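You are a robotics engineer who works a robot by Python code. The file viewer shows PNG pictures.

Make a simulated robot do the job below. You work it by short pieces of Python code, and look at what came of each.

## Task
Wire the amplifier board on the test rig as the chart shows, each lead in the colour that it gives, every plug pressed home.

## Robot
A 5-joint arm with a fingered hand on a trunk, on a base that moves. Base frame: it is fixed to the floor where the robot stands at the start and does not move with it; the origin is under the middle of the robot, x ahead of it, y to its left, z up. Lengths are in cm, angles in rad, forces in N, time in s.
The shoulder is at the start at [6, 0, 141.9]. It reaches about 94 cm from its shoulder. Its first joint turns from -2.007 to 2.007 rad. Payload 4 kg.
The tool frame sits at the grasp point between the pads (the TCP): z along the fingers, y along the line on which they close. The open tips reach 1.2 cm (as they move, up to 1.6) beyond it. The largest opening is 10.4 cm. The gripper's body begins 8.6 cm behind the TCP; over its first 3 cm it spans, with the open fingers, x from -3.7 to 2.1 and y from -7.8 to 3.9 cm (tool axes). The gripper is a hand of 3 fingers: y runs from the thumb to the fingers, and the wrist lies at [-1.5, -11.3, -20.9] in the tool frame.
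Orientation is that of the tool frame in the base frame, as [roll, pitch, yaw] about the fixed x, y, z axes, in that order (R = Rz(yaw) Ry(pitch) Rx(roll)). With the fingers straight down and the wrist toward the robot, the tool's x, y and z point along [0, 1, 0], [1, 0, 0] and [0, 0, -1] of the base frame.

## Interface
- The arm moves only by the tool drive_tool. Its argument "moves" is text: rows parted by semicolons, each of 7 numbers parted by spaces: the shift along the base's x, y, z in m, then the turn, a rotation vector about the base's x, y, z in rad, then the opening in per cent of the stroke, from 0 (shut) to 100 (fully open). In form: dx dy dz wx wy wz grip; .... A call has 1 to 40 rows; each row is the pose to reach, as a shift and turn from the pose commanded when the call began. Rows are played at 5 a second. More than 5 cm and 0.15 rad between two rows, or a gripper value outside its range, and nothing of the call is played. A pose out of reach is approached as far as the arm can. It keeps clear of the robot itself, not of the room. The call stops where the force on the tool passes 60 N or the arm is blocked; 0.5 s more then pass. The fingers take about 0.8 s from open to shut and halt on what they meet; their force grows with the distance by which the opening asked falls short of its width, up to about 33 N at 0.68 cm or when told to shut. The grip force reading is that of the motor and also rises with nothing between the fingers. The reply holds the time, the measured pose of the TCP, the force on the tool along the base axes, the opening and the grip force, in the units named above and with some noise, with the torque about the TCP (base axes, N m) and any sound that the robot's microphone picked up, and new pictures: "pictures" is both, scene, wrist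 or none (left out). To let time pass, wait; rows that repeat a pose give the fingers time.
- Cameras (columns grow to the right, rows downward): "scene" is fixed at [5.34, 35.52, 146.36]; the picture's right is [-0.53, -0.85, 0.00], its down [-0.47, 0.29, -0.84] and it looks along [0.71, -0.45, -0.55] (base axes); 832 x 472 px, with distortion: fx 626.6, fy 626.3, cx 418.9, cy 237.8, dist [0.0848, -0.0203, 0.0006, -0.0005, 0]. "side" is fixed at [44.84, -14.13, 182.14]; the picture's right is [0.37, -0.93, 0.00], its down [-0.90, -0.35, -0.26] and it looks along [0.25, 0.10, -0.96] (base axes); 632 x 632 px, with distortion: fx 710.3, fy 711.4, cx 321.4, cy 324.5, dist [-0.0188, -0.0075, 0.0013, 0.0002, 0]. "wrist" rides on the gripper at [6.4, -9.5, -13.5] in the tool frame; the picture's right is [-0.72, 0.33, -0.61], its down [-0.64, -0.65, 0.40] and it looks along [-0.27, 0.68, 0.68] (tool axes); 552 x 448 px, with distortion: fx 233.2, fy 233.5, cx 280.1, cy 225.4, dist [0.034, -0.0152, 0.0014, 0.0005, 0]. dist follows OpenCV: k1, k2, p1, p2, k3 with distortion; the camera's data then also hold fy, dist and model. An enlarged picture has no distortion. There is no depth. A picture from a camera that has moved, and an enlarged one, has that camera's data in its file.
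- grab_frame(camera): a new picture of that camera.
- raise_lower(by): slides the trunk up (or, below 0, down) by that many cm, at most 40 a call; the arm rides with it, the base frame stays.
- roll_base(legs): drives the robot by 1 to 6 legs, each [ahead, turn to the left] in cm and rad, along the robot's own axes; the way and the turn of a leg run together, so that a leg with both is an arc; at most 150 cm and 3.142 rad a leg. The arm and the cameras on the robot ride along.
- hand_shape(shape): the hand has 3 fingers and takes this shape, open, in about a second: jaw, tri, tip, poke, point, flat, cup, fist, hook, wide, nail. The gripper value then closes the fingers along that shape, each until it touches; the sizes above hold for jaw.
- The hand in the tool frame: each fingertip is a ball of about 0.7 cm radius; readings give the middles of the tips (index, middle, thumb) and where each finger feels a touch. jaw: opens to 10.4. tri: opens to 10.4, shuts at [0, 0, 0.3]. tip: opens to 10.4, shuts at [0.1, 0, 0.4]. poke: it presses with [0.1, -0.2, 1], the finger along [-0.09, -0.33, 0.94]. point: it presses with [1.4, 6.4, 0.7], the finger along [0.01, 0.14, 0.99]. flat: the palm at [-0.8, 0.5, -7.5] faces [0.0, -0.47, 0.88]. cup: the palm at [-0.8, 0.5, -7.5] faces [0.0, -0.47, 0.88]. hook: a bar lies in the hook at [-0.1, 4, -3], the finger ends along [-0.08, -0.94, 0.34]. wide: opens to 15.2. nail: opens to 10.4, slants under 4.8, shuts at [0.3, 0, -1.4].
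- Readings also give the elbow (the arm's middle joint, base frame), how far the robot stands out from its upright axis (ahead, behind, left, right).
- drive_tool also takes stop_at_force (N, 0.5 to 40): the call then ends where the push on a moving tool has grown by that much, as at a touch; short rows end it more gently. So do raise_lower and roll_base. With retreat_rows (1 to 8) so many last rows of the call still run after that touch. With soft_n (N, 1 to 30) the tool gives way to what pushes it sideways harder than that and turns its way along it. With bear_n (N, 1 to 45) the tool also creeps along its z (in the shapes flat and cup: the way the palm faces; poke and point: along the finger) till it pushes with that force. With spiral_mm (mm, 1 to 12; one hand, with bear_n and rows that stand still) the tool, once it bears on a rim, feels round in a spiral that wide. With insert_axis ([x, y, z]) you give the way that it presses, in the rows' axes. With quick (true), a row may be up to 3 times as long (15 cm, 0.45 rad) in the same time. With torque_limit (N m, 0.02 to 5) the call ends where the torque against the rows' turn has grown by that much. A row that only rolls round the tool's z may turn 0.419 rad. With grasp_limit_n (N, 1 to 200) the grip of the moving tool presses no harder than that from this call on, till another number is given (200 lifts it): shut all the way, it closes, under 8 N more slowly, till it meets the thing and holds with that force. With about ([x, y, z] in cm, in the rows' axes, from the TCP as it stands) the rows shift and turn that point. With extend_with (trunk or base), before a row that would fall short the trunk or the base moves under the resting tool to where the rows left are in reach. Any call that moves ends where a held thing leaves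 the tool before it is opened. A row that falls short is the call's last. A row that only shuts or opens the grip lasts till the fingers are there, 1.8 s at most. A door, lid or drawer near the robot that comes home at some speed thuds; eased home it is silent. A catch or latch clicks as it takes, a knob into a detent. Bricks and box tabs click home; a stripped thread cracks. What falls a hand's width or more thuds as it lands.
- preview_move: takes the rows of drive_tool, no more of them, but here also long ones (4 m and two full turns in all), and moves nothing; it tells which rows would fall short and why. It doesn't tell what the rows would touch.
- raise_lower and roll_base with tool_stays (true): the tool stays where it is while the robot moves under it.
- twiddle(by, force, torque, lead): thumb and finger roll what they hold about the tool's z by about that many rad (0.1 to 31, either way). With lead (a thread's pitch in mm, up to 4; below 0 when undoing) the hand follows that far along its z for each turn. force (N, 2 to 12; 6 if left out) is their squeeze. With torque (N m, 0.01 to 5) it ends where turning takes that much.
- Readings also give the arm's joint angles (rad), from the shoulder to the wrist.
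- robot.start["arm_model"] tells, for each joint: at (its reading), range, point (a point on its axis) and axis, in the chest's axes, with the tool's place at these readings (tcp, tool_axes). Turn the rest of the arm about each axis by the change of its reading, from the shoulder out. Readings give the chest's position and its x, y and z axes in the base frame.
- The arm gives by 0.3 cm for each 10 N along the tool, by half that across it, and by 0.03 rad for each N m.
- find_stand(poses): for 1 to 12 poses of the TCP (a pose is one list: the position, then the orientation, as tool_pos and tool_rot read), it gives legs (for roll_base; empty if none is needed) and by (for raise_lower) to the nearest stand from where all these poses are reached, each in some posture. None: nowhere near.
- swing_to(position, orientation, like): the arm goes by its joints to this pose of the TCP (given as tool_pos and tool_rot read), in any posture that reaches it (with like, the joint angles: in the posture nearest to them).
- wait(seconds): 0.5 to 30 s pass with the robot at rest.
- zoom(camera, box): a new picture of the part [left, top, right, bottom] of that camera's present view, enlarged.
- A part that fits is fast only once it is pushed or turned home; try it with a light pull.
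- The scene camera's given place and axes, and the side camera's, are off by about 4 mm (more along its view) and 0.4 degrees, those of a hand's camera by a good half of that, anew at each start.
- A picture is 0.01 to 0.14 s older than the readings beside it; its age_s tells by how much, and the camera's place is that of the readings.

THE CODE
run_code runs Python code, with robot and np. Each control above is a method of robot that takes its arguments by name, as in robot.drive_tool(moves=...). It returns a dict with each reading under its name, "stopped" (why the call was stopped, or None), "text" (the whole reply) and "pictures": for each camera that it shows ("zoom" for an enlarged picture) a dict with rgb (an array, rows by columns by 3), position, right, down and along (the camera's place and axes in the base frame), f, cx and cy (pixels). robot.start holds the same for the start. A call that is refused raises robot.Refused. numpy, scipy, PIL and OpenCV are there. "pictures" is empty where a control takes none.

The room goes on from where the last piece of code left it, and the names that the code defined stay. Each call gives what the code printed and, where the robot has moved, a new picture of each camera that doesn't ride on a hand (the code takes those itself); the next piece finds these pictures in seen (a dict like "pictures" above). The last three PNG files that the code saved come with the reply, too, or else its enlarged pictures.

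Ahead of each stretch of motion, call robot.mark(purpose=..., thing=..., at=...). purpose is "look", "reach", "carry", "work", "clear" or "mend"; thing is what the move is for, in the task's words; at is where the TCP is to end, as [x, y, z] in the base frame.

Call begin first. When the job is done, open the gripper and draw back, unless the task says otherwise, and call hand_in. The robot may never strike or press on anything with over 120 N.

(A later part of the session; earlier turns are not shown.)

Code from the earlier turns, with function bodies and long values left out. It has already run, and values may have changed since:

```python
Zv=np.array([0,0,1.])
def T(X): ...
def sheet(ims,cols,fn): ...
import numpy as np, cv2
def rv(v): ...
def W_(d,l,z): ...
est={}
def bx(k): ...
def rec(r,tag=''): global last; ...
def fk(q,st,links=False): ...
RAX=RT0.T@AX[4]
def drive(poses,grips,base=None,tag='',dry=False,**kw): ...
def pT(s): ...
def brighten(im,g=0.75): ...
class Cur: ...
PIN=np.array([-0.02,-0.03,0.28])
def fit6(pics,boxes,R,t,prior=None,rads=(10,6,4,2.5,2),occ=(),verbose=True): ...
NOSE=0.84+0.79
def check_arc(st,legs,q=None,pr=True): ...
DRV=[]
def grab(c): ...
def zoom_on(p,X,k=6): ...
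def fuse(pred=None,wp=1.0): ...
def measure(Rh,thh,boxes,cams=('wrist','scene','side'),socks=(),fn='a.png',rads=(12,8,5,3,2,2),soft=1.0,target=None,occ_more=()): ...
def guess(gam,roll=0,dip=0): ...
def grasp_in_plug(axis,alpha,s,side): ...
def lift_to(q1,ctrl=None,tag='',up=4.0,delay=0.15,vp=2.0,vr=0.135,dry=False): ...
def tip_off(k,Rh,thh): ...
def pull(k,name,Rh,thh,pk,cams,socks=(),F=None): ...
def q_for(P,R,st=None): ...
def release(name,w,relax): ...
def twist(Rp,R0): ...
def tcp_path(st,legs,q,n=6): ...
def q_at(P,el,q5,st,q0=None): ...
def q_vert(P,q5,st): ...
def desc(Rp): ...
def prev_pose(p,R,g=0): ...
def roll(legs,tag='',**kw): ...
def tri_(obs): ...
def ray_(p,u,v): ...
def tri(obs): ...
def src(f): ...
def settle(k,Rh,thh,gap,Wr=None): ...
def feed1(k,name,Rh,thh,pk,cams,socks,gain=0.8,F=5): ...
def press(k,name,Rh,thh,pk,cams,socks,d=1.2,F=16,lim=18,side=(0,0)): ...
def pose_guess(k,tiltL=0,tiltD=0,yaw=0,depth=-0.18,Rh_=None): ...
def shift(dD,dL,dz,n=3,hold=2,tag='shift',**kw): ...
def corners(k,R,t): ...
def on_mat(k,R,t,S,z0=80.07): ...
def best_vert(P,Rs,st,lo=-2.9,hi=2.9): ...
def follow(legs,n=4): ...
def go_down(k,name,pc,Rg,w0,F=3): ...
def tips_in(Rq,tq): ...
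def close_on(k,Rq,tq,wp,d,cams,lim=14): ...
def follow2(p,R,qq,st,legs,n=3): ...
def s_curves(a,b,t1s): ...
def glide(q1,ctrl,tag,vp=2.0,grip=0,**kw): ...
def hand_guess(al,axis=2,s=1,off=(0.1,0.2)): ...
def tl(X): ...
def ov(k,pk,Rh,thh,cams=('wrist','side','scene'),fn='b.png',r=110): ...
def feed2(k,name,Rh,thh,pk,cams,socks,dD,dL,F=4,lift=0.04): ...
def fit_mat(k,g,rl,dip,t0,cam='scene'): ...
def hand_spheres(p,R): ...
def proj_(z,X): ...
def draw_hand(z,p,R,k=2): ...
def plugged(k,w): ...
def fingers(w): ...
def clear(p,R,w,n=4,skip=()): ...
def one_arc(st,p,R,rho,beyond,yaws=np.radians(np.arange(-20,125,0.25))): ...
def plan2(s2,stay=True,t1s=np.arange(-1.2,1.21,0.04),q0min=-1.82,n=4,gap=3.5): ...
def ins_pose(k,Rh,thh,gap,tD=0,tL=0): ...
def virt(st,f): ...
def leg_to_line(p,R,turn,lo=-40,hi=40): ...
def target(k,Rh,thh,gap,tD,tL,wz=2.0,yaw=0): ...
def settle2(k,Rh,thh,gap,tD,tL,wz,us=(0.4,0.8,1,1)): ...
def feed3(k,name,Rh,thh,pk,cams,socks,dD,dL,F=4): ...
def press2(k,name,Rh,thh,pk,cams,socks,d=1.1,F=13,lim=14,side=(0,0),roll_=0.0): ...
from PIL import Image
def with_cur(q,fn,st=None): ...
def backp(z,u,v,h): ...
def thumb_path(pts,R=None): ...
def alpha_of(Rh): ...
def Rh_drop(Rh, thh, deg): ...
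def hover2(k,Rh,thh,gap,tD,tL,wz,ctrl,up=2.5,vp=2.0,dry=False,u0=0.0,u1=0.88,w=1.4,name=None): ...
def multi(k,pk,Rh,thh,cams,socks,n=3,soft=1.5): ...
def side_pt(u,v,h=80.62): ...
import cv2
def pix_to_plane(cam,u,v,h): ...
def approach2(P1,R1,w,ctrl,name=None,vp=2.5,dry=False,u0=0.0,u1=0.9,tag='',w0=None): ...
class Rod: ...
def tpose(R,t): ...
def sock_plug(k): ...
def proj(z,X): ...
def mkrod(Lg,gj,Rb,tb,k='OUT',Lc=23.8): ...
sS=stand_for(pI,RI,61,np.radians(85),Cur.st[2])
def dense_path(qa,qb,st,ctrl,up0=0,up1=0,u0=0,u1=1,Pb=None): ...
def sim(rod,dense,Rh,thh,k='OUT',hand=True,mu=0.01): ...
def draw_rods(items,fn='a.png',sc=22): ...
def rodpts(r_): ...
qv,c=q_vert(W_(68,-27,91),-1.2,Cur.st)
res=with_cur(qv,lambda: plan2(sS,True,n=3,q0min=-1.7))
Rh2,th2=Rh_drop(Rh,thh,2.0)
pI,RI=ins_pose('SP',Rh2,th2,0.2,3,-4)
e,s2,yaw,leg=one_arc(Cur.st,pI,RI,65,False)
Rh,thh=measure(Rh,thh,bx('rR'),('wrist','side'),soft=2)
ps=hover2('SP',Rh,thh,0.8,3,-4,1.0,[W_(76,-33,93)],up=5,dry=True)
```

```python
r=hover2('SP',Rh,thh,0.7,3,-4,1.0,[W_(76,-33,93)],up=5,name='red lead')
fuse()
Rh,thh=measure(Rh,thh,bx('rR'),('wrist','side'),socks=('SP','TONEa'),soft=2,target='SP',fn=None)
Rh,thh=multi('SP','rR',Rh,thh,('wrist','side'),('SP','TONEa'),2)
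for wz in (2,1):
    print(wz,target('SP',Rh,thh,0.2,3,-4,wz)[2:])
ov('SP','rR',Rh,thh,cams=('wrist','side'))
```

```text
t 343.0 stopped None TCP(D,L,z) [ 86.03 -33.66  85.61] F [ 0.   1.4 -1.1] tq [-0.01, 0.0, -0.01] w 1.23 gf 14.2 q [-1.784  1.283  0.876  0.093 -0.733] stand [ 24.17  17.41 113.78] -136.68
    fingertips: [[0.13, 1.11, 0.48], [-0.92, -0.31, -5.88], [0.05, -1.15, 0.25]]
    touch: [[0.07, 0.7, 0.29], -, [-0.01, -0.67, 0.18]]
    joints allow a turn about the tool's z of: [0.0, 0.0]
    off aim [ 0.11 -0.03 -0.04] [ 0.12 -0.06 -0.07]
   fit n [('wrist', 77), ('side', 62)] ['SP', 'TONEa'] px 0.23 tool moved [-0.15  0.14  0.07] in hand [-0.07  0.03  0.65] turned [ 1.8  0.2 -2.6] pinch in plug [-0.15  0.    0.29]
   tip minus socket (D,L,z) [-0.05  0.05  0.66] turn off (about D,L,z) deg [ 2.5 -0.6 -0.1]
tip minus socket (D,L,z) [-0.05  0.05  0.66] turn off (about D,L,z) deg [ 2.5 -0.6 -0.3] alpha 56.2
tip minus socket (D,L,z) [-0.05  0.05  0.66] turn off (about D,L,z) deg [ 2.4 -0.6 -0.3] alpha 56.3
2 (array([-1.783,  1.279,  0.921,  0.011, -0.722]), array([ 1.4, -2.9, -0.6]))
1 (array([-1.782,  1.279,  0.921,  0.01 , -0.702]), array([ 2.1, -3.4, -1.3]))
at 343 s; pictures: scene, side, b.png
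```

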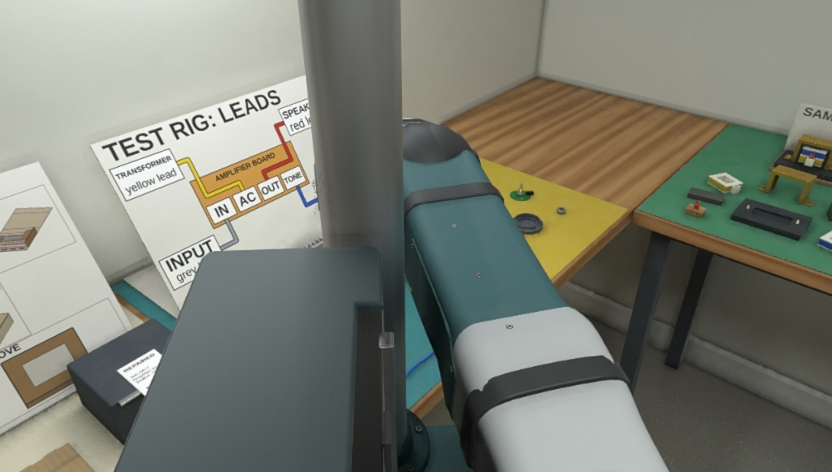

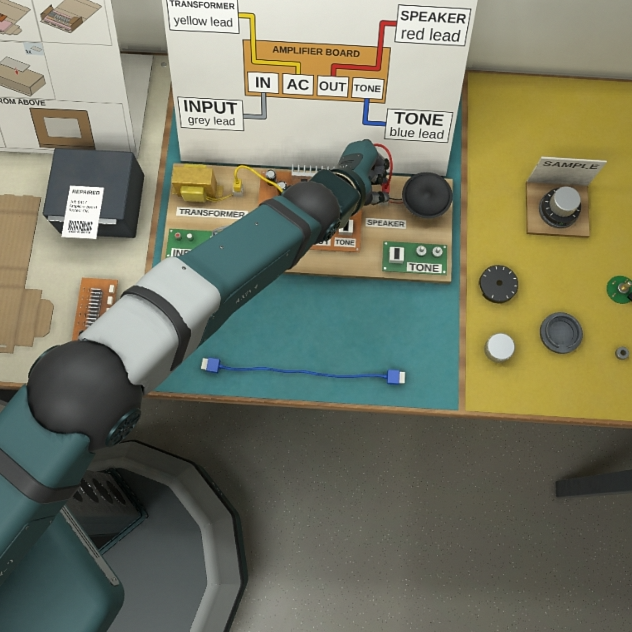

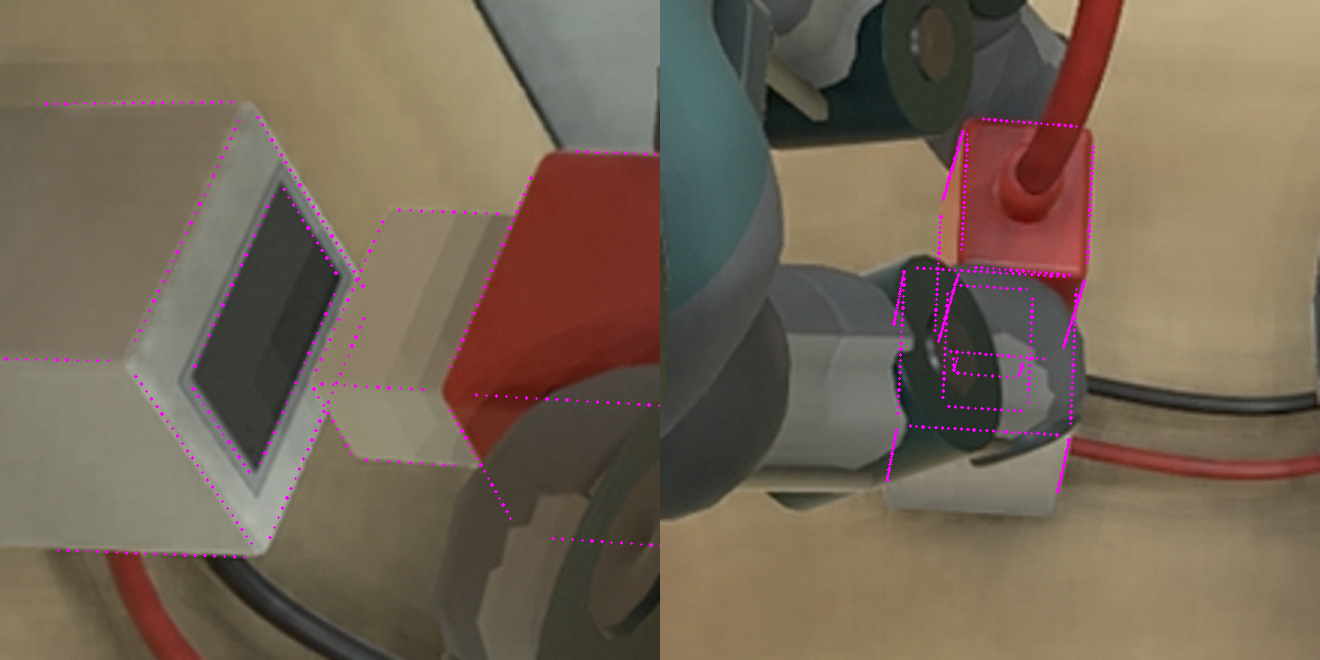

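```python
robot.mark(purpose='carry',thing='red lead',at=target('SP',Rh,thh,0.2,3,-4,1.0)[0].round(1).tolist())
r=settle2('SP',Rh,thh,0.2,3,-4,1.0)
Rh,thh=measure(Rh,thh,bx('rR'),('wrist','side'),socks=('SP','TONEa'),soft=1.5,target='SP',fn=None)
Rh,thh=multi('SP','rR',Rh,thh,('wrist','side'),('SP','TONEa'),1)
ov('SP','rR',Rh,thh,cams=('wrist','side'))
```

```text
aim turn [ 2.1 -3.4 -1.3]
t 344.0 stopped None TCP(D,L,z) [ 85.99 -33.81  85.25] F [ 0.4 -0.6 -0.2] tq [-0.01, 0.01, -0.02] w 1.23 gf 13.9 q [-1.784  1.279  0.922  0.009 -0.707] stand [ 24.36  17.47 113.93] -136.96
    fingertips: [[0.13, 1.11, 0.48], [-0.92, -0.31, -5.88], [0.05, -1.15, 0.25]]
    touch: [[0.13, 0.69, 0.32], -, [-0.04, -0.71, 0.12]]
    joints allow a turn about the tool's z of: [0.0, 0.0]
   fit n [('wrist', 76), ('side', 60)] ['SP', 'TONEa'] px 0.24 tool moved [-0.14  0.08 -0.01] in hand [-0.06  0.    0.63] turned [0.1 0.3 0.2] pinch in plug [-0.13 -0.02  0.27]
   tip minus socket (D,L,z) [0.02 0.03 0.23] turn off (about D,L,z) deg [ 2.3 -3.3 -1.5]
tip minus socket (D,L,z) [0.02 0.03 0.23] turn off (about D,L,z) deg [ 2.3 -3.3 -1.4] alpha 55.9
at 344 s; pictures: scene, side, b.png
```

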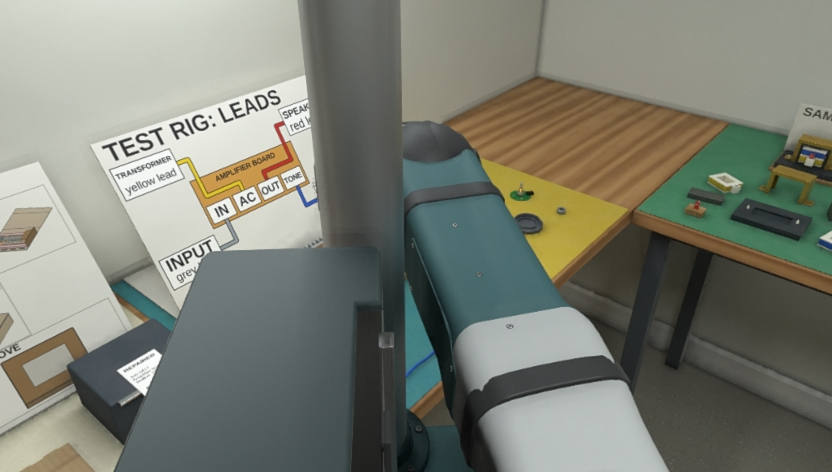

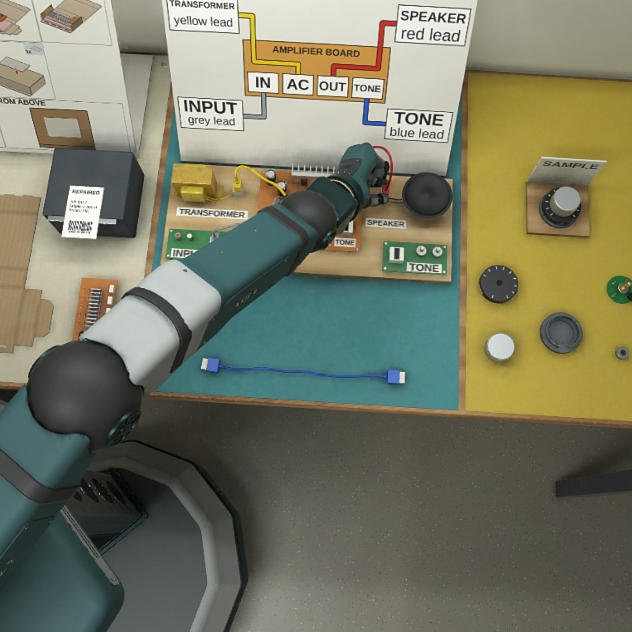

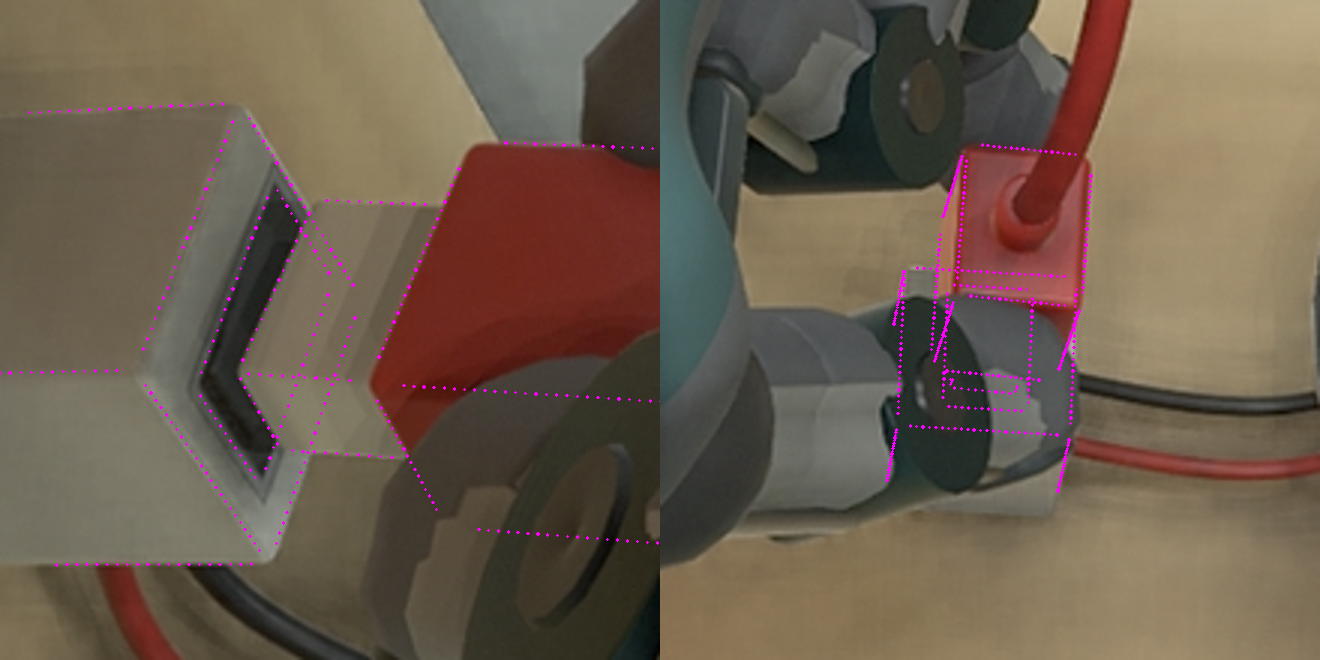

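```python
Rh,thh=feed3('SP','red lead',Rh,thh,'rR',('wrist','side'),('SP','TONEa'),-0.02,-0.02,F=4)
Rh,thh=multi('SP','rR',Rh,thh,('wrist','side'),('SP','TONEa'),1)
ov('SP','rR',Rh,thh,cams=('wrist','side'))
```

```text
t 346.0 stopped stopped in row 7: the force on the tool changed by as much as was asked; the commanded pose now lies on the row's line, as far along as the tool got TCP(D,L,z) [ 85.94 -33.75  84.86] F [ 1.7 -0.2  2.3] tq [0.04, 0.01, 0.03] w 1.22 gf 14.2 q [-1.782  1.288  0.918  0.002 -0.707] stand [ 24.28  17.5  113.97] -136.81
    fingertips: [[0.13, 1.11, 0.48], [-0.92, -0.31, -5.88], [-0.15, -1.21, 0.21]]
    touch: [[0.18, 0.7, 0.3], -, [0.01, -0.68, 0.21]]
    joints allow a turn about the tool's z of: [0.0, 0.0]
    stopped in row 7: the force on the tool changed by as much as was asked; the commanded pose now lies on the row's line, as far along as the tool got
   fit n [('wrist', 54), ('side', 54)] ['SP', 'TONEa'] px 0.21 tool moved [-0.05  0.12  0.03] in hand [-0.1   0.03  0.62] turned [-1.2  1.5 -1.9] pinch in plug [-0.16  0.03  0.23]
   tip minus socket (D,L,z) [-0.01  0.02 -0.12] turn off (about D,L,z) deg [ 3.4 -3.4  0.9]
tip minus socket (D,L,z) [-0.01  0.02 -0.12] turn off (about D,L,z) deg [ 3.3 -3.4  0.8] alpha 54.8
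at 346 s; pictures: scene, side, a.png, b.png
```

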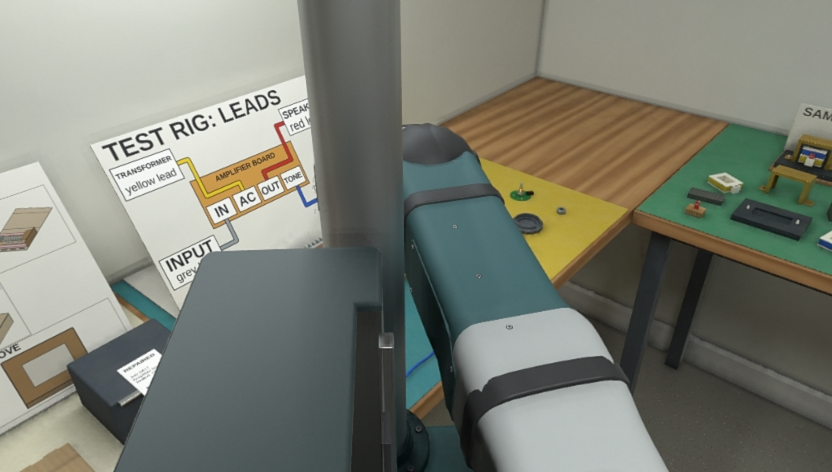

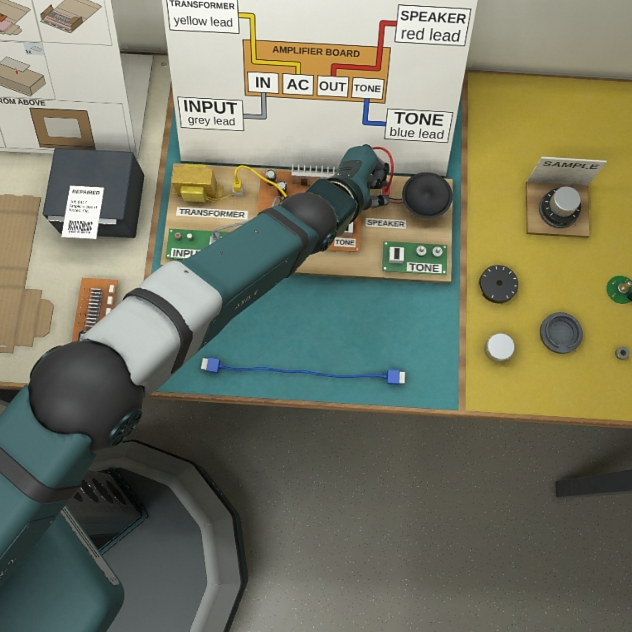

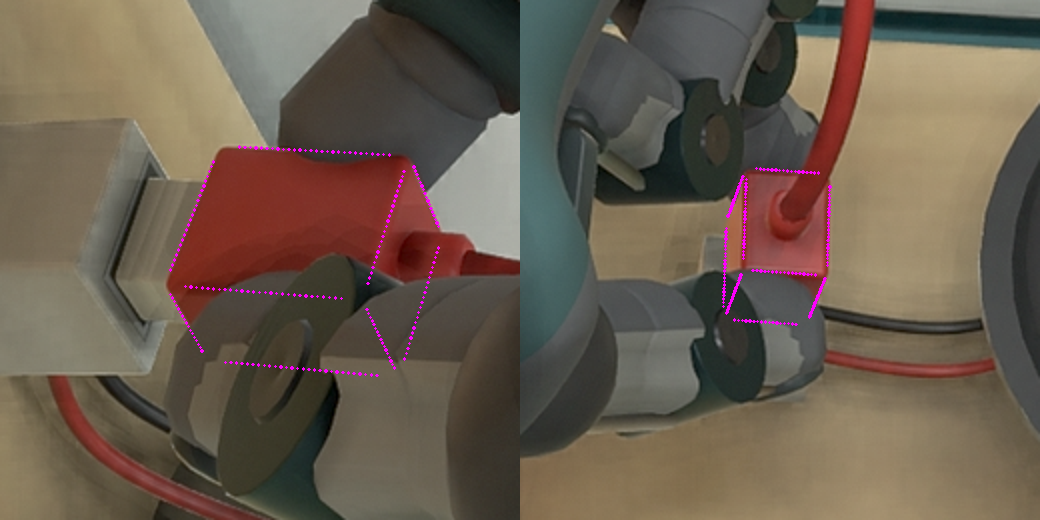

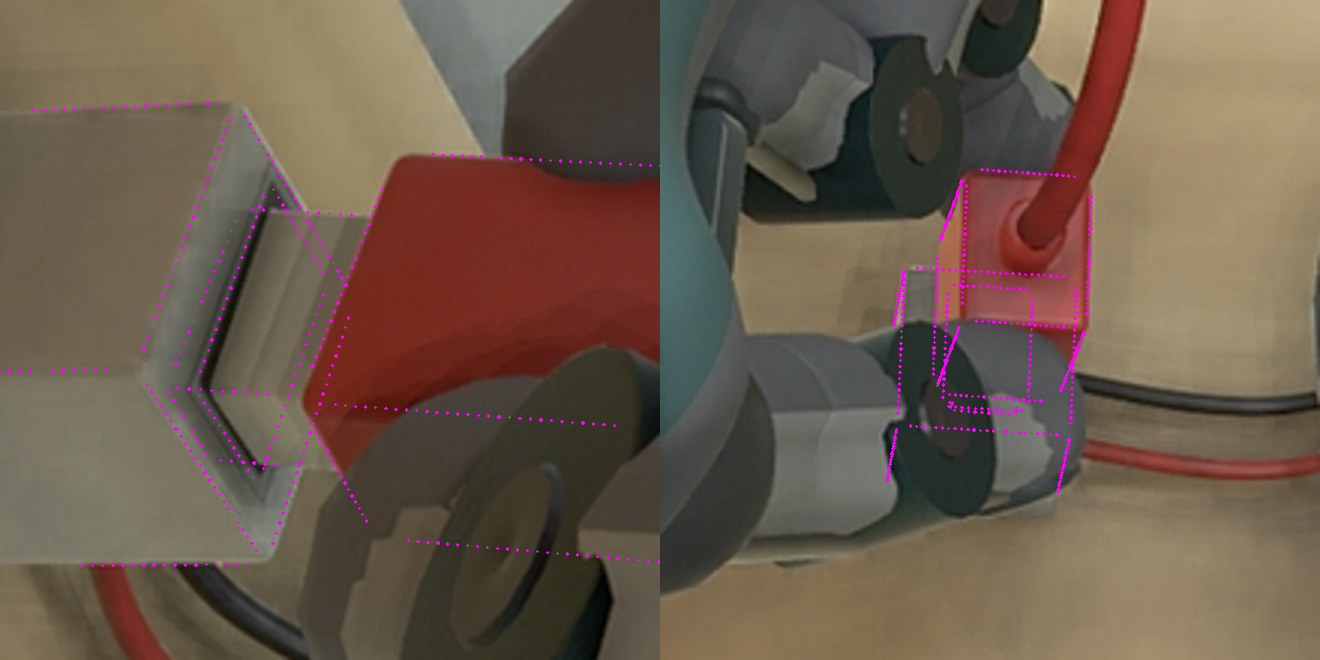

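```python
def press3(k,name,Rh,thh,pk,cams,socks,d,F,dtL=0.0,dtD=0.0,hold=2,side=(0,0)):
    b=(Cur.p.copy(),Cur.R.copy())
    tip=b[0]+b[1]@(thh+Rh[:,0]*NOSE)
    ax=b[1]@RAX; pit=np.cross(Zv,ax); pit/=np.linalg.norm(pit)
    A=np.array([T(ax)[:2],T(pit)[:2]]).T; c=np.linalg.solve(A,np.radians([dtD,dtL])); w=c[0]*ax+c[1]*pit
    n=max(2,int(np.ceil(d/0.19))); xs=list(np.arange(1,n+1)*d/n)+[d]*hold
    poses=[]
    for x in xs:
        u=min(1,x/(0.85*d)); Q=rv(w*u)
        poses.append((tip+Q@(b[0]-tip)+W_(side[0]*u,side[1]*u,-x),Q@b[1]))
    robot.mark(purpose='work',thing=name,at=(b[0]-[0,0,0.6]).round(1).tolist())
    r=drive(poses,0,b,'press '+k,stop_at_force=F)
    fuse()
    o=tip_off(k,Rh,thh)
    Rp=b[1]@Rh; tp=b[0]+b[1]@thh
    z0=T(tip)[2]-est[k][2]
    tp=tp+np.array([0,0,(-0.72 if 'snap' in str(last.get('heard')) else max(-0.35,z0-0.12))-z0])
    Rh,thh=measure(Cur.R.T@Rp,Cur.R.T@(tp-Cur.p),bx(pk)[:1],cams,socks=socks,target=k,soft=2,fn=None)
    return multi(k,pk,Rh,thh,cams,socks,1)
Rh,thh=press3('SP','red lead',Rh,thh,'rR',('wrist','side'),('SP','TONEa'),0.55,8,dtL=-2.0,hold=1)
ov('SP','rR',Rh,thh,cams=('wrist','side'))
```

```text
t 347.3 stopped None TCP(D,L,z) [ 85.79 -33.89  84.69] F [1.1 0.6 6.8] tq [0.01, -0.06, 0.03] w 1.22 gf 13.5 q [-1.78   1.285  0.946 -0.056 -0.684] stand [ 23.98  17.28 113.92] -136.65
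    fingertips: [[0.13, 1.11, 0.48], [-0.92, -0.31, -5.88], [-0.18, -1.11, 0.28]]
    touch: [[0.14, 0.72, 0.24], -, [-0.1, -0.56, 0.23]]
    joints allow a turn about the tool's z of: [0.0, 0.0]
   fit n [('wrist', 52), ('side', 55)] ['SP', 'TONEa'] px 0.19 tool moved [-0.12  0.15  0.05] in hand [-0.15  0.04  0.53] turned [0.1 0.8 0.6] pinch in plug [-0.04 -0.01  0.19]
   tip minus socket (D,L,z) [-0.04  0.03 -0.17] turn off (about D,L,z) deg [ 4.2 -3.7  0.2]
tip minus socket (D,L,z) [-0.01  0.01 -0.17] turn off (about D,L,z) deg [ 3.5 -4.3  0.4] alpha 54.5
at 347 s; pictures: scene, side, b.png
```

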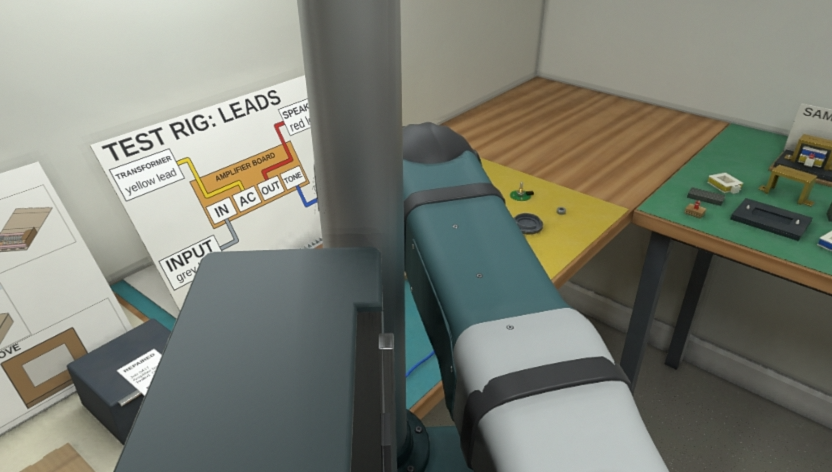

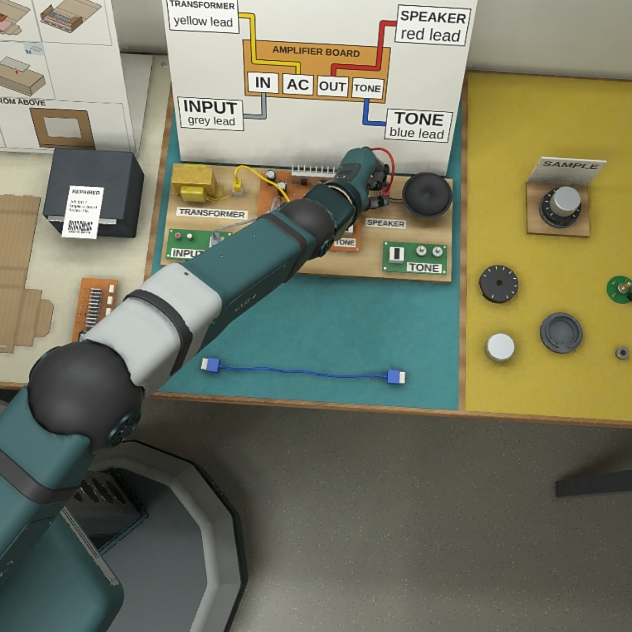

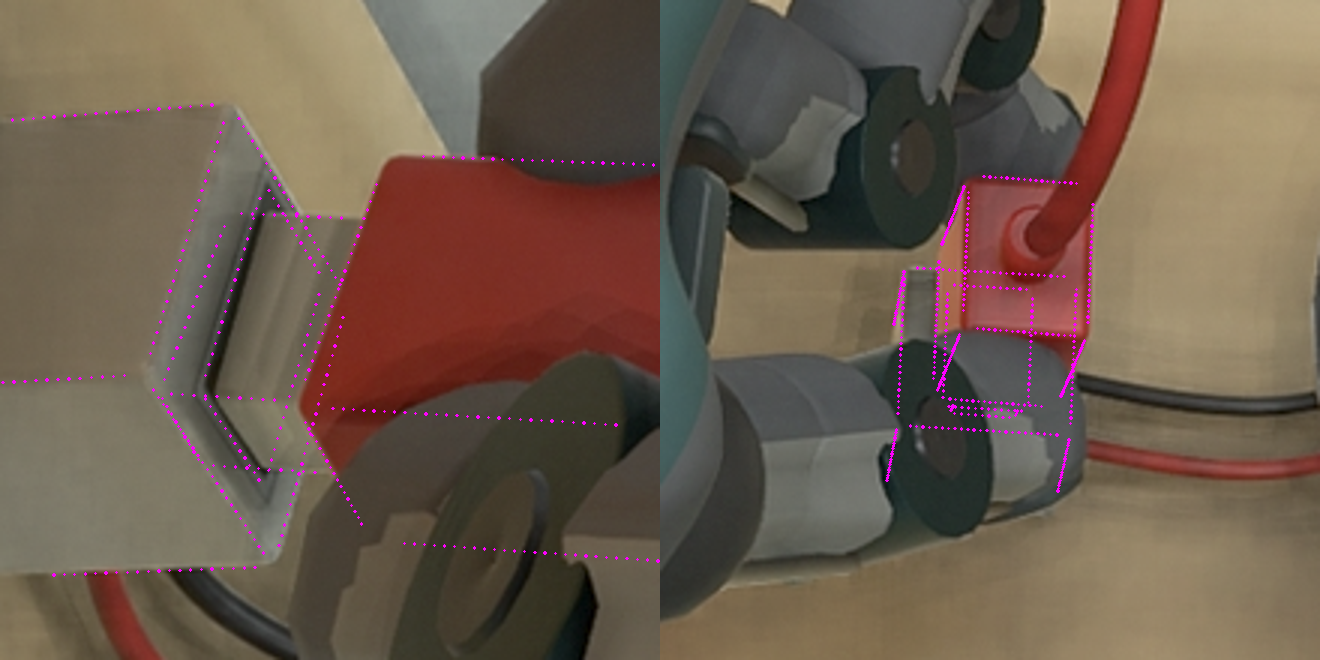

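```python
Rh,thh=press3('SP','red lead',Rh,thh,'rR',('wrist','side'),('SP','TONEa'),0.8,7.5,dtL=0.0,dtD=-0.5,hold=2)
ov('SP','rR',Rh,thh,cams=('wrist','side'))
```

```text
t 348.8 stopped None TCP(D,L,z) [ 85.85 -33.77  84.19] F [2.1 2.7 9.2] tq [0.03, -0.02, 0.0] w 1.24 gf 14.3 q [-1.782  1.3    0.941 -0.07  -0.691] stand [ 24.16  17.48 114.15] -136.85
    mean force: [0.85, 2.42, 10.27]
    fingertips: [[0.14, 1.22, 0.34], [-0.92, -0.31, -5.88], [-0.18, -1.11, 0.28]]
    touch: [[0.08, 0.78, 0.31], -, [-0.1, -0.59, 0.17]]
    joints allow a turn about the tool's z of: [0.0, 0.0]
    heard: snap
   fit n [('wrist', 50), ('side', 54)] ['SP'] px 0.2 tool moved [-0.15  0.1  -0.07] in hand [-0.17  0.05  0.45] turned [ 2.2  0.9 -1.7] pinch in plug [-0.02 -0.06  0.2 ]
   tip minus socket (D,L,z) [-0.01  0.06 -0.72] turn off (about D,L,z) deg [ 4.6 -1.6  0.7]
tip minus socket (D,L,z) [-0.    0.05 -0.68] turn off (about D,L,z) deg [ 4.3 -2.1  1.4] alpha 53.3
at 349 s; pictures: scene, side, b.png
```

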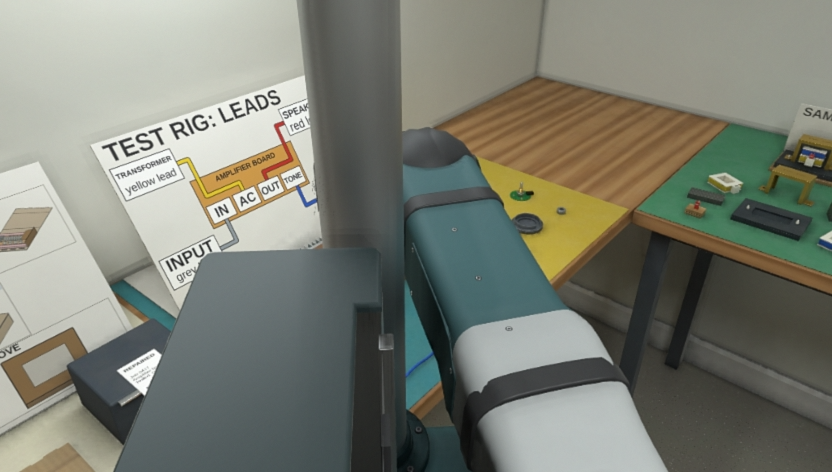

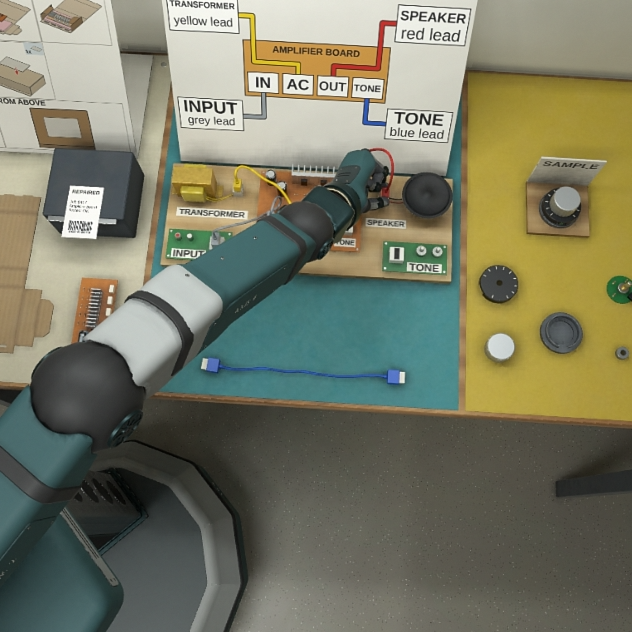

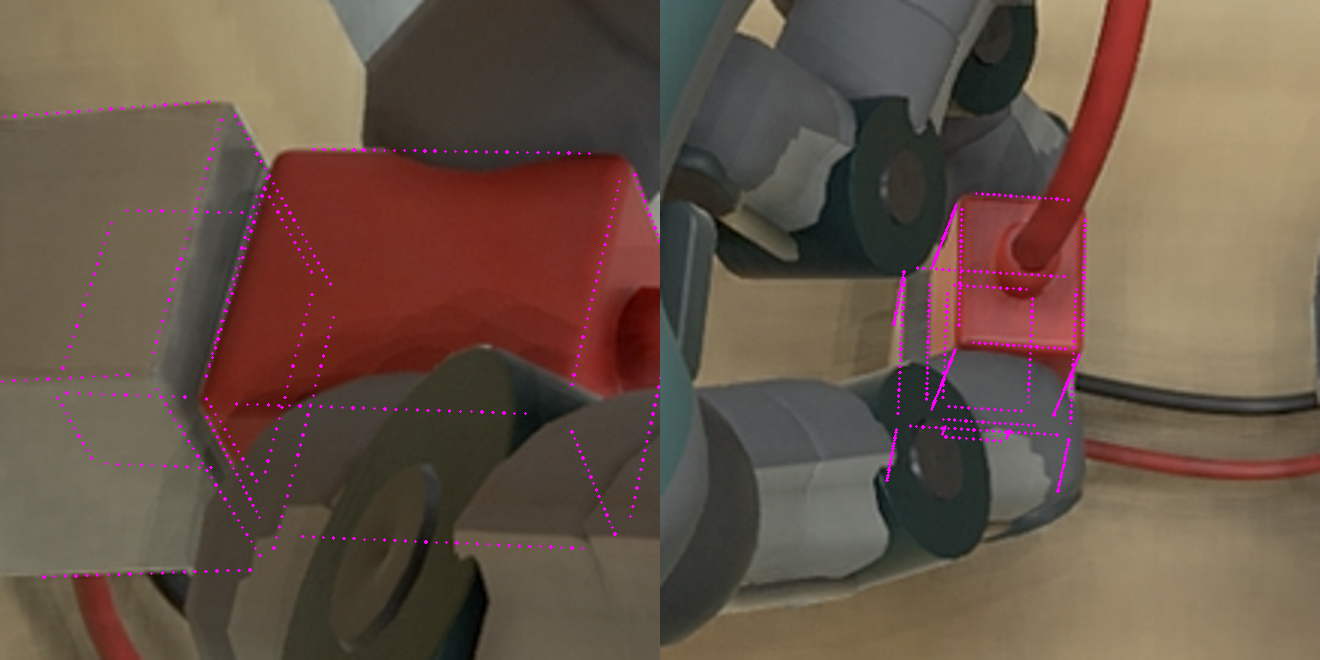

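```python
Rh,thh=pull('SP','red lead',Rh,thh,'rR',('wrist','side'),('SP','TONEa'),F=14.5)
plugged('SP',1.38)
RbL,tbL,im1=fit_mat('bL',85,0,0,W_(58.7,-10.44,80.62),'side')
RbR,tbR,im2=fit_mat('bR',-90,0,0,W_(58.62,-36.68,80.62),'side')
sheet([im1,im2],2,'b.png')
```

```text
t 349.9 stopped None TCP(D,L,z) [ 85.89 -33.76  84.42] F [ 0.4  0.9 -4.5] tq [0.03, 0.03, 0.03] w 1.15 gf 13.8 q [-1.782  1.288  0.948 -0.063 -0.691] stand [ 24.11  17.37 113.86] -136.75
    mean force: [0.89, 0.84, -3.86]
    fingertips: [[0.14, 1.22, 0.34], [-0.92, -0.31, -5.88], [-0.09, -1.14, 0.22]]
    touch: [[0.05, 0.73, 0.34], -, [-0.01, -0.72, 0.3]]
    joints allow a turn about the tool's z of: [0.0, 0.0]
   fit n [('wrist', 38), ('side', 59)] ['SP', 'TONEa'] px 0.21 tool moved [-0.16  0.12  0.04] in hand [-0.12  0.02  0.55] turned [-2.5 -1.4  1.4] pinch in plug [-0.14 -0.07  0.27]
   tip minus socket (D,L,z) [ 0.03  0.03 -0.55] turn off (about D,L,z) deg [ 2.9 -4.5  1.4]
[ 58.77 -10.31  80.87] bearing 86.3 dip -8.8 [-0.98  0.09 -0.19] [-0.2  -0.14  0.97]
[ 58.67 -36.65  80.78] bearing -91.8 dip -2.3 [ 0.98 -0.02  0.19] [-0.19  0.04  0.98]
at 350 s; pictures: scene, side, a.png, b.png
```

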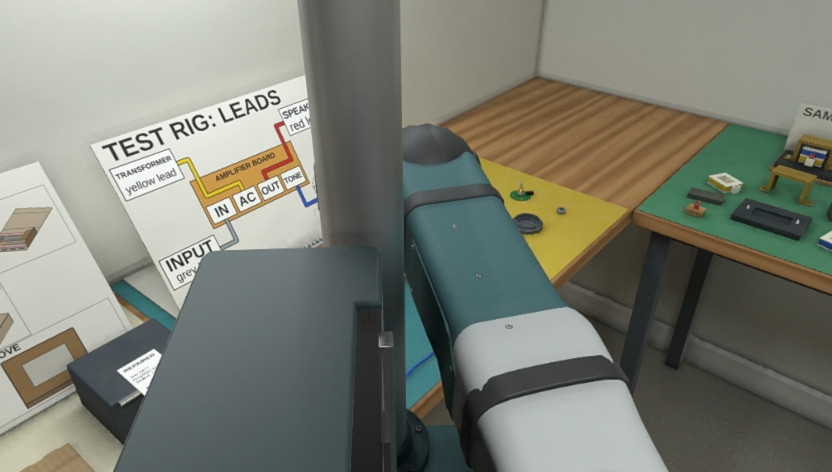

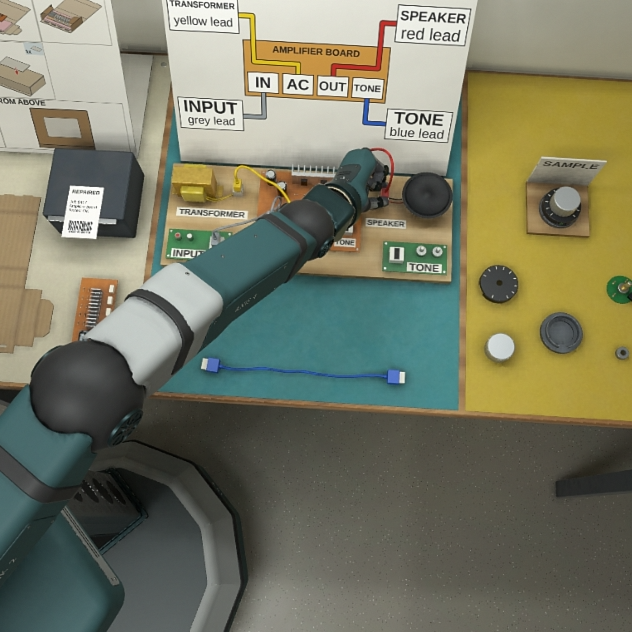

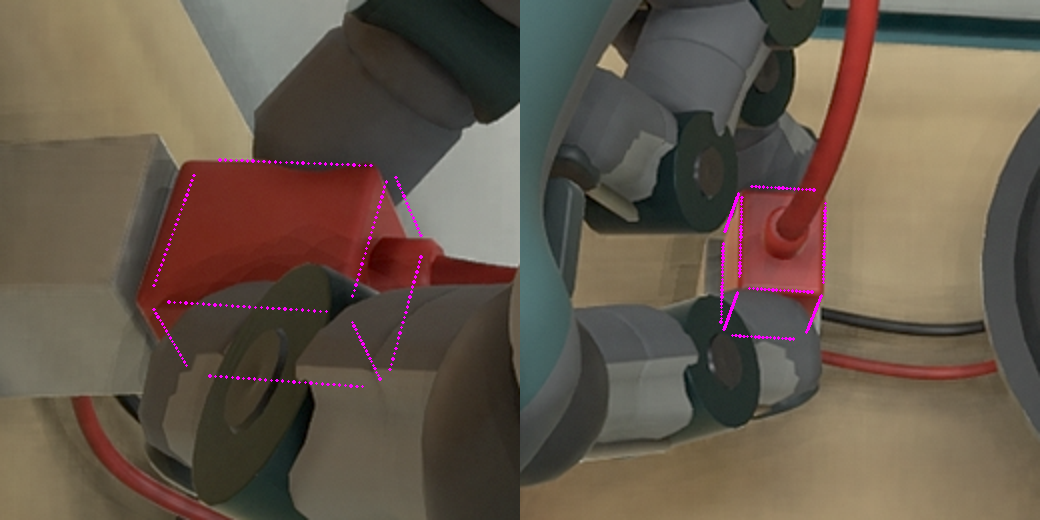

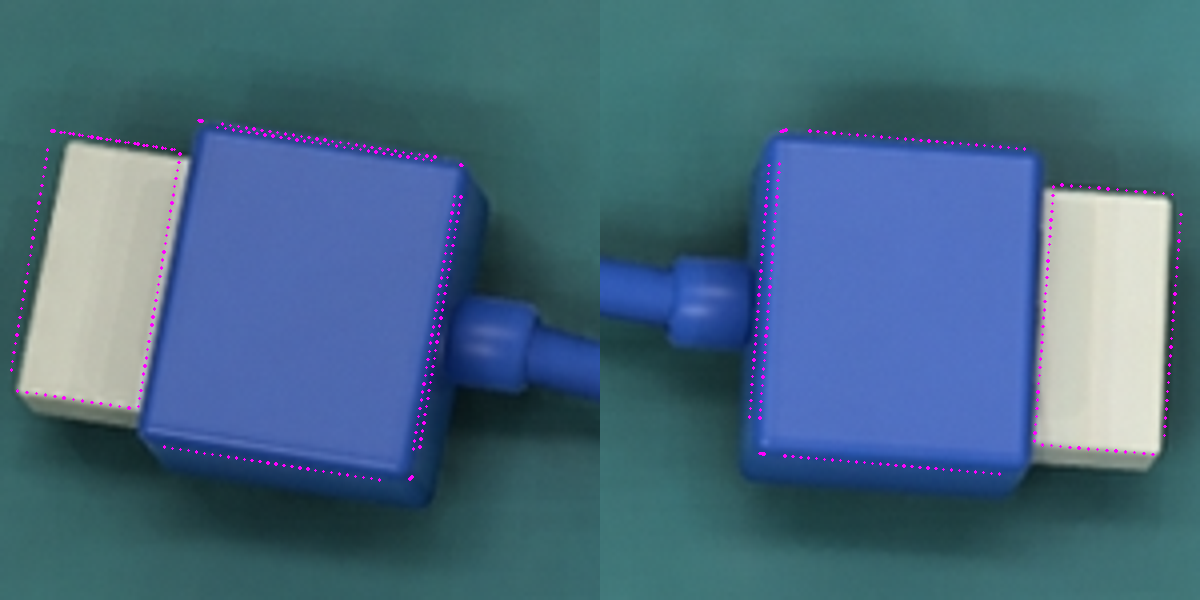

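```python
thh=thh+Rh[:,0]*0.16
Rh,thh=measure(Rh,thh,bx('rR')[:1],('wrist','side'),socks=('SP','TONEa'),soft=2,target='SP',rads=(6,4,3,2,2))
src(fit6)
def flat_fit(k,g,t0,cam='side'):
    z=zoom_on(grab(cam),t0,6); best=None
    rgb=z['rgb'].astype(int); m=(rgb[...,2]>rgb[...,1]+25)&(rgb[...,2]>rgb[...,0]+45)
    wh=(rgb.min(-1)>130)
    sil=(m|wh).astype(np.uint8); sil=cv2.morphologyEx(sil,cv2.MORPH_CLOSE,np.ones((5,5),np.uint8)); sil=cv2.morphologyEx(sil,cv2.MORPH_OPEN,np.ones((31,31),np.uint8)); 
    from scipy.optimize import minimize
    def cost(x):
        R=guess(x[2],0,0); t=t0+W_(x[0],x[1],0); im=np.zeros(sil.shape,np.uint8)
        for c,h,_,_ in bx(k):
            P=np.array([t+R@(c+h*[a,b,cc]) for a in(-1,1) for b in (-1,1) for cc in (-1,1)])
            cv2.fillConvexPoly(im,cv2.convexHull((proj(z,P)*16).astype(np.int32)),255,cv2.LINE_AA,4)
        return np.abs(im/255.-sil).sum()
    r_=minimize(cost,[0,0,g],method='Nelder-Mead',options=dict(initial_simplex=np.array([[0,0,g],[.1,0,g],[0,.1,g],[0,0,g+3]]),xatol=0.005,fatol=1))
    print(k,T(t0+W_(r_.x[0],r_.x[1],0)).round(2),round(r_.x[2],1))
    return guess(r_.x[2],0,0),t0+W_(r_.x[0],r_.x[1],0)
RbL,tbL=flat_fit('bL',84,W_(58.75,-10.44,80.62)); RbR,tbR=flat_fit('bR',-90,W_(58.62,-36.68,80.62))
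G=grasp_in_plug(1,np.radians(54),1,1 if RbL[2,2]>0 else -1); Rg=RbL@G; pc=tbL+RbL@np.array([-0.15,0,0.35]); pg=pc-Rg@PIN
for rho in (32,34,36,38,40):
    e,s2,yaw,leg=one_arc(Cur.st,pg,Rg,rho,False)
    qh=q_for(pg+np.array([0,0,4.0]),Rg,s2)
    print(rho,round(e,3),pT(s2),round(np.degrees(yaw),1),np.round(leg,3),qh.round(2),'start TCP',T(fk(qh,Cur.st)[0]).round(1))
    check_arc(Cur.st,[leg],qh)
```

```text
fit n [('wrist', 53), ('side', 49)] ['SP', 'TONEa'] px 0.2 tool moved [-0.01  0.01  0.  ] in hand [-0.05  0.04  0.67] turned [ 1.7  0.1 -0.6] pinch in plug [-0.28 -0.04  0.29]
   tip minus socket (D,L,z) [ 0.01  0.04 -0.69] turn off (about D,L,z) deg [ 3.2 -2.8  0.9]
fit6 
 MAKE_CELL2 MAKE_CELL3 MAKE_CELL4 MAKE_CELL14 MAKE_CELL15 rads GET_ITER FOR_ITER214 =>rad pics GET_ITER z SWAP2 BLIST0 SWAP2 GET_ITER FOR_ITER17 =>z find_edges + NULL z, boxes R t rad, occ call6 LIST_APPEND2 JUMP_BACKWARD19 END_FOR POP_TOP SWAP2 =>z =>ms ms GET_ITER FOR_ITER54 =>m, m 'spec' [] TO_BOOL POP_JUMP_IF_FALSE18 edge_pts + NULL boxes, m 'spec' [] m 'oc' [] call3 JUMP_FORWARD20 np zeros + NULL|self (0, 3) call1 m 'P' => JUMP_BACKWARD56 END_FOR POP_TOP R f ms prior t BTUPLE5 <code object f at 0x55cb MAKE_FUNCTION SET_FUNCTION_ATTRIBUTE8 =>f f np zeros + NULL|self 6 call1 call1 POP_TOP gn + NULL f np zeros + NULL|self 6 call1 f n max + NULL rad 3 / 0.7 call2 2 ('c', 'its') call_KW5 UNPACK_SEQUENCE3 =>x, res =>C rv + NULL x 3 None BINARY_SLICE call1 R @ =>R t x None 3 BINARY_SLICE + =>t JUMP_BACKWARD216 END_FOR POP_TOP verbose TO_BOOL POP_JUMP_IF_FALSE234 print + NULL '   fit: n' ms GET_ITER m SWAP2 BLIST0 SWAP2 GET_ITER FOR_ITER17 =>m len + NULL m 'spec' [] call1 LIST_APPEND2 JUMP_BACKWARD19 END_FOR POP_TOP SWAP2 =>m 'median px' np median + NULL|self abs + NULL res None f n UNARY_NEGATIVE BINARY_SLICE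 call1 call1 round + NULL|self 2 call1 'sd' np sqrt + NULL|self np diag + NULL|self C call1 call1 None 3 BINARY_SLICE round + NULL|self 2 call1 np degrees + NULL|self np sqrt + NULL|self np diag + NULL|self C call1 call1 3 None BINARY_SLICE call1 round + NULL|self 1 call1 call7 POP_TOP R t BTUPLE2 RETURN_VALUE SWAP2 POP_TOP SWAP2 =>z RERAISE0 SWAP2 POP_TOP SWAP2 =>m RERAISE0
bL [58.91 -9.95 80.62] 86.4
bR [ 58.91 -36.2   80.62] -89.5
32 0.021 [ 19.52 -44.69 113.83 -51.55] 95.0 [68.451  1.487] [-1.65  0.9   2.26 -1.11  1.16] start TCP [ 61.4 -18.9  85.3]
   end [ 19.5  -44.69 113.83 -51.55] clearance leg, mast-table, mast-table2 [19.1 11.3 29.1] [[62.0, -17.0], [62.0, -15.0], [61.0, -13.0], [60.0, -12.0], [59.0, -11.0]]
34 0.06 [ 18.23 -45.94 113.83 -53.55] 97.0 [69.622  1.452] [-1.69  0.91  2.2  -1.05  1.16] start TCP [ 64.  -18.7  85.3]
   end [ 18.29 -45.95 113.83 -53.55] clearance leg, mast-table, mast-table2 [19.2 11.3 28.3] [[64.0, -17.0], [64.0, -15.0], [62.0, -13.0], [61.0, -11.0], [59.0, -11.0]]
36 0.073 [ 16.97 -47.18 113.83 -55.8 ] 99.2 [70.763  1.412] [-1.73  0.92  2.14 -1.    1.16] start TCP [ 66.8 -18.2  85.3]
   end [ 16.9  -47.17 113.83 -55.8 ] clearance leg, mast-table, mast-table2 [19.2 11.3 27.6] [[66.0, -16.0], [65.0, -14.0], [63.0, -12.0], [61.0, -11.0], [59.0, -11.0]]
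38 0.065 [ 15.68 -48.46 113.83 -57.55] 101.0 [72.04   1.382] [-1.76  0.93  2.08 -0.95  1.16] start TCP [ 69.4 -17.9  85.3]
   end [ 15.74 -48.46 113.83 -57.55] clearance leg, mast-table, mast-table2 [18.9 11.4 26.8] [[68.0, -15.0], [67.0, -13.0], [64.0, -12.0], [62.0, -11.0], [59.0, -11.0]]
40 0.014 [ 14.4  -49.72 113.83 -59.55] 103.0 [73.284  1.347] [-1.79  0.95  2.01 -0.9   1.16] start TCP [ 72.1 -17.3  85.3]
   end [ 14.39 -49.72 113.83 -59.55] clearance leg, mast-table, mast-table2 [18.8 11.4 26. ] [[70.0, -15.0], [68.0, -12.0], [65.0, -11.0], [62.0, -10.0], [59.0, -11.0]]
at 350 s; pictures: a.png
```

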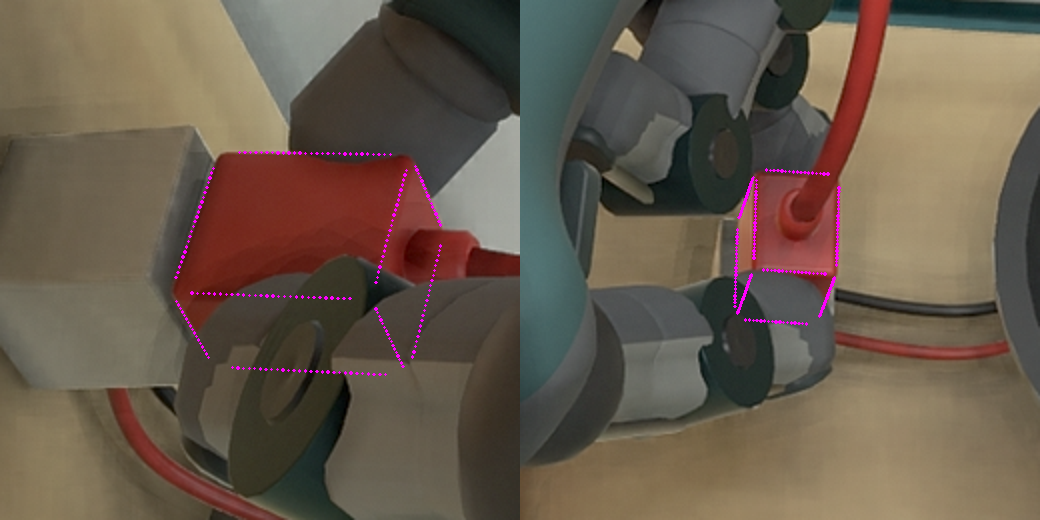

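```python
r=release('red lead',2.1,0.2)
w_=grab('wrist'); a_=Image.fromarray(brighten(w_['rgb'])).resize((1104,896)); a_.save('a.png')
z=zoom_on(grab('side'),W_(86,-30,87),3); Image.fromarray(z['rgb']).save('b.png')
```

```text
t 350.8 stopped None TCP(D,L,z) [ 85.89 -33.73  84.47] F [-0.1 -0.3 -0.3] tq [0.05, 0.03, -0.03] w 2.24 gf 0.0 q [-1.782  1.288  0.951 -0.068 -0.689] stand [ 24.11  17.37 113.97] -136.73
    fingertips: [[-0.09, 1.82, 0.44], [-0.92, -0.45, -4.77], [-0.03, -1.84, 0.25]]
    joints allow a turn about the tool's z of: [0.0, 0.0]
at 351 s; pictures: scene, side, a.png, b.png
```

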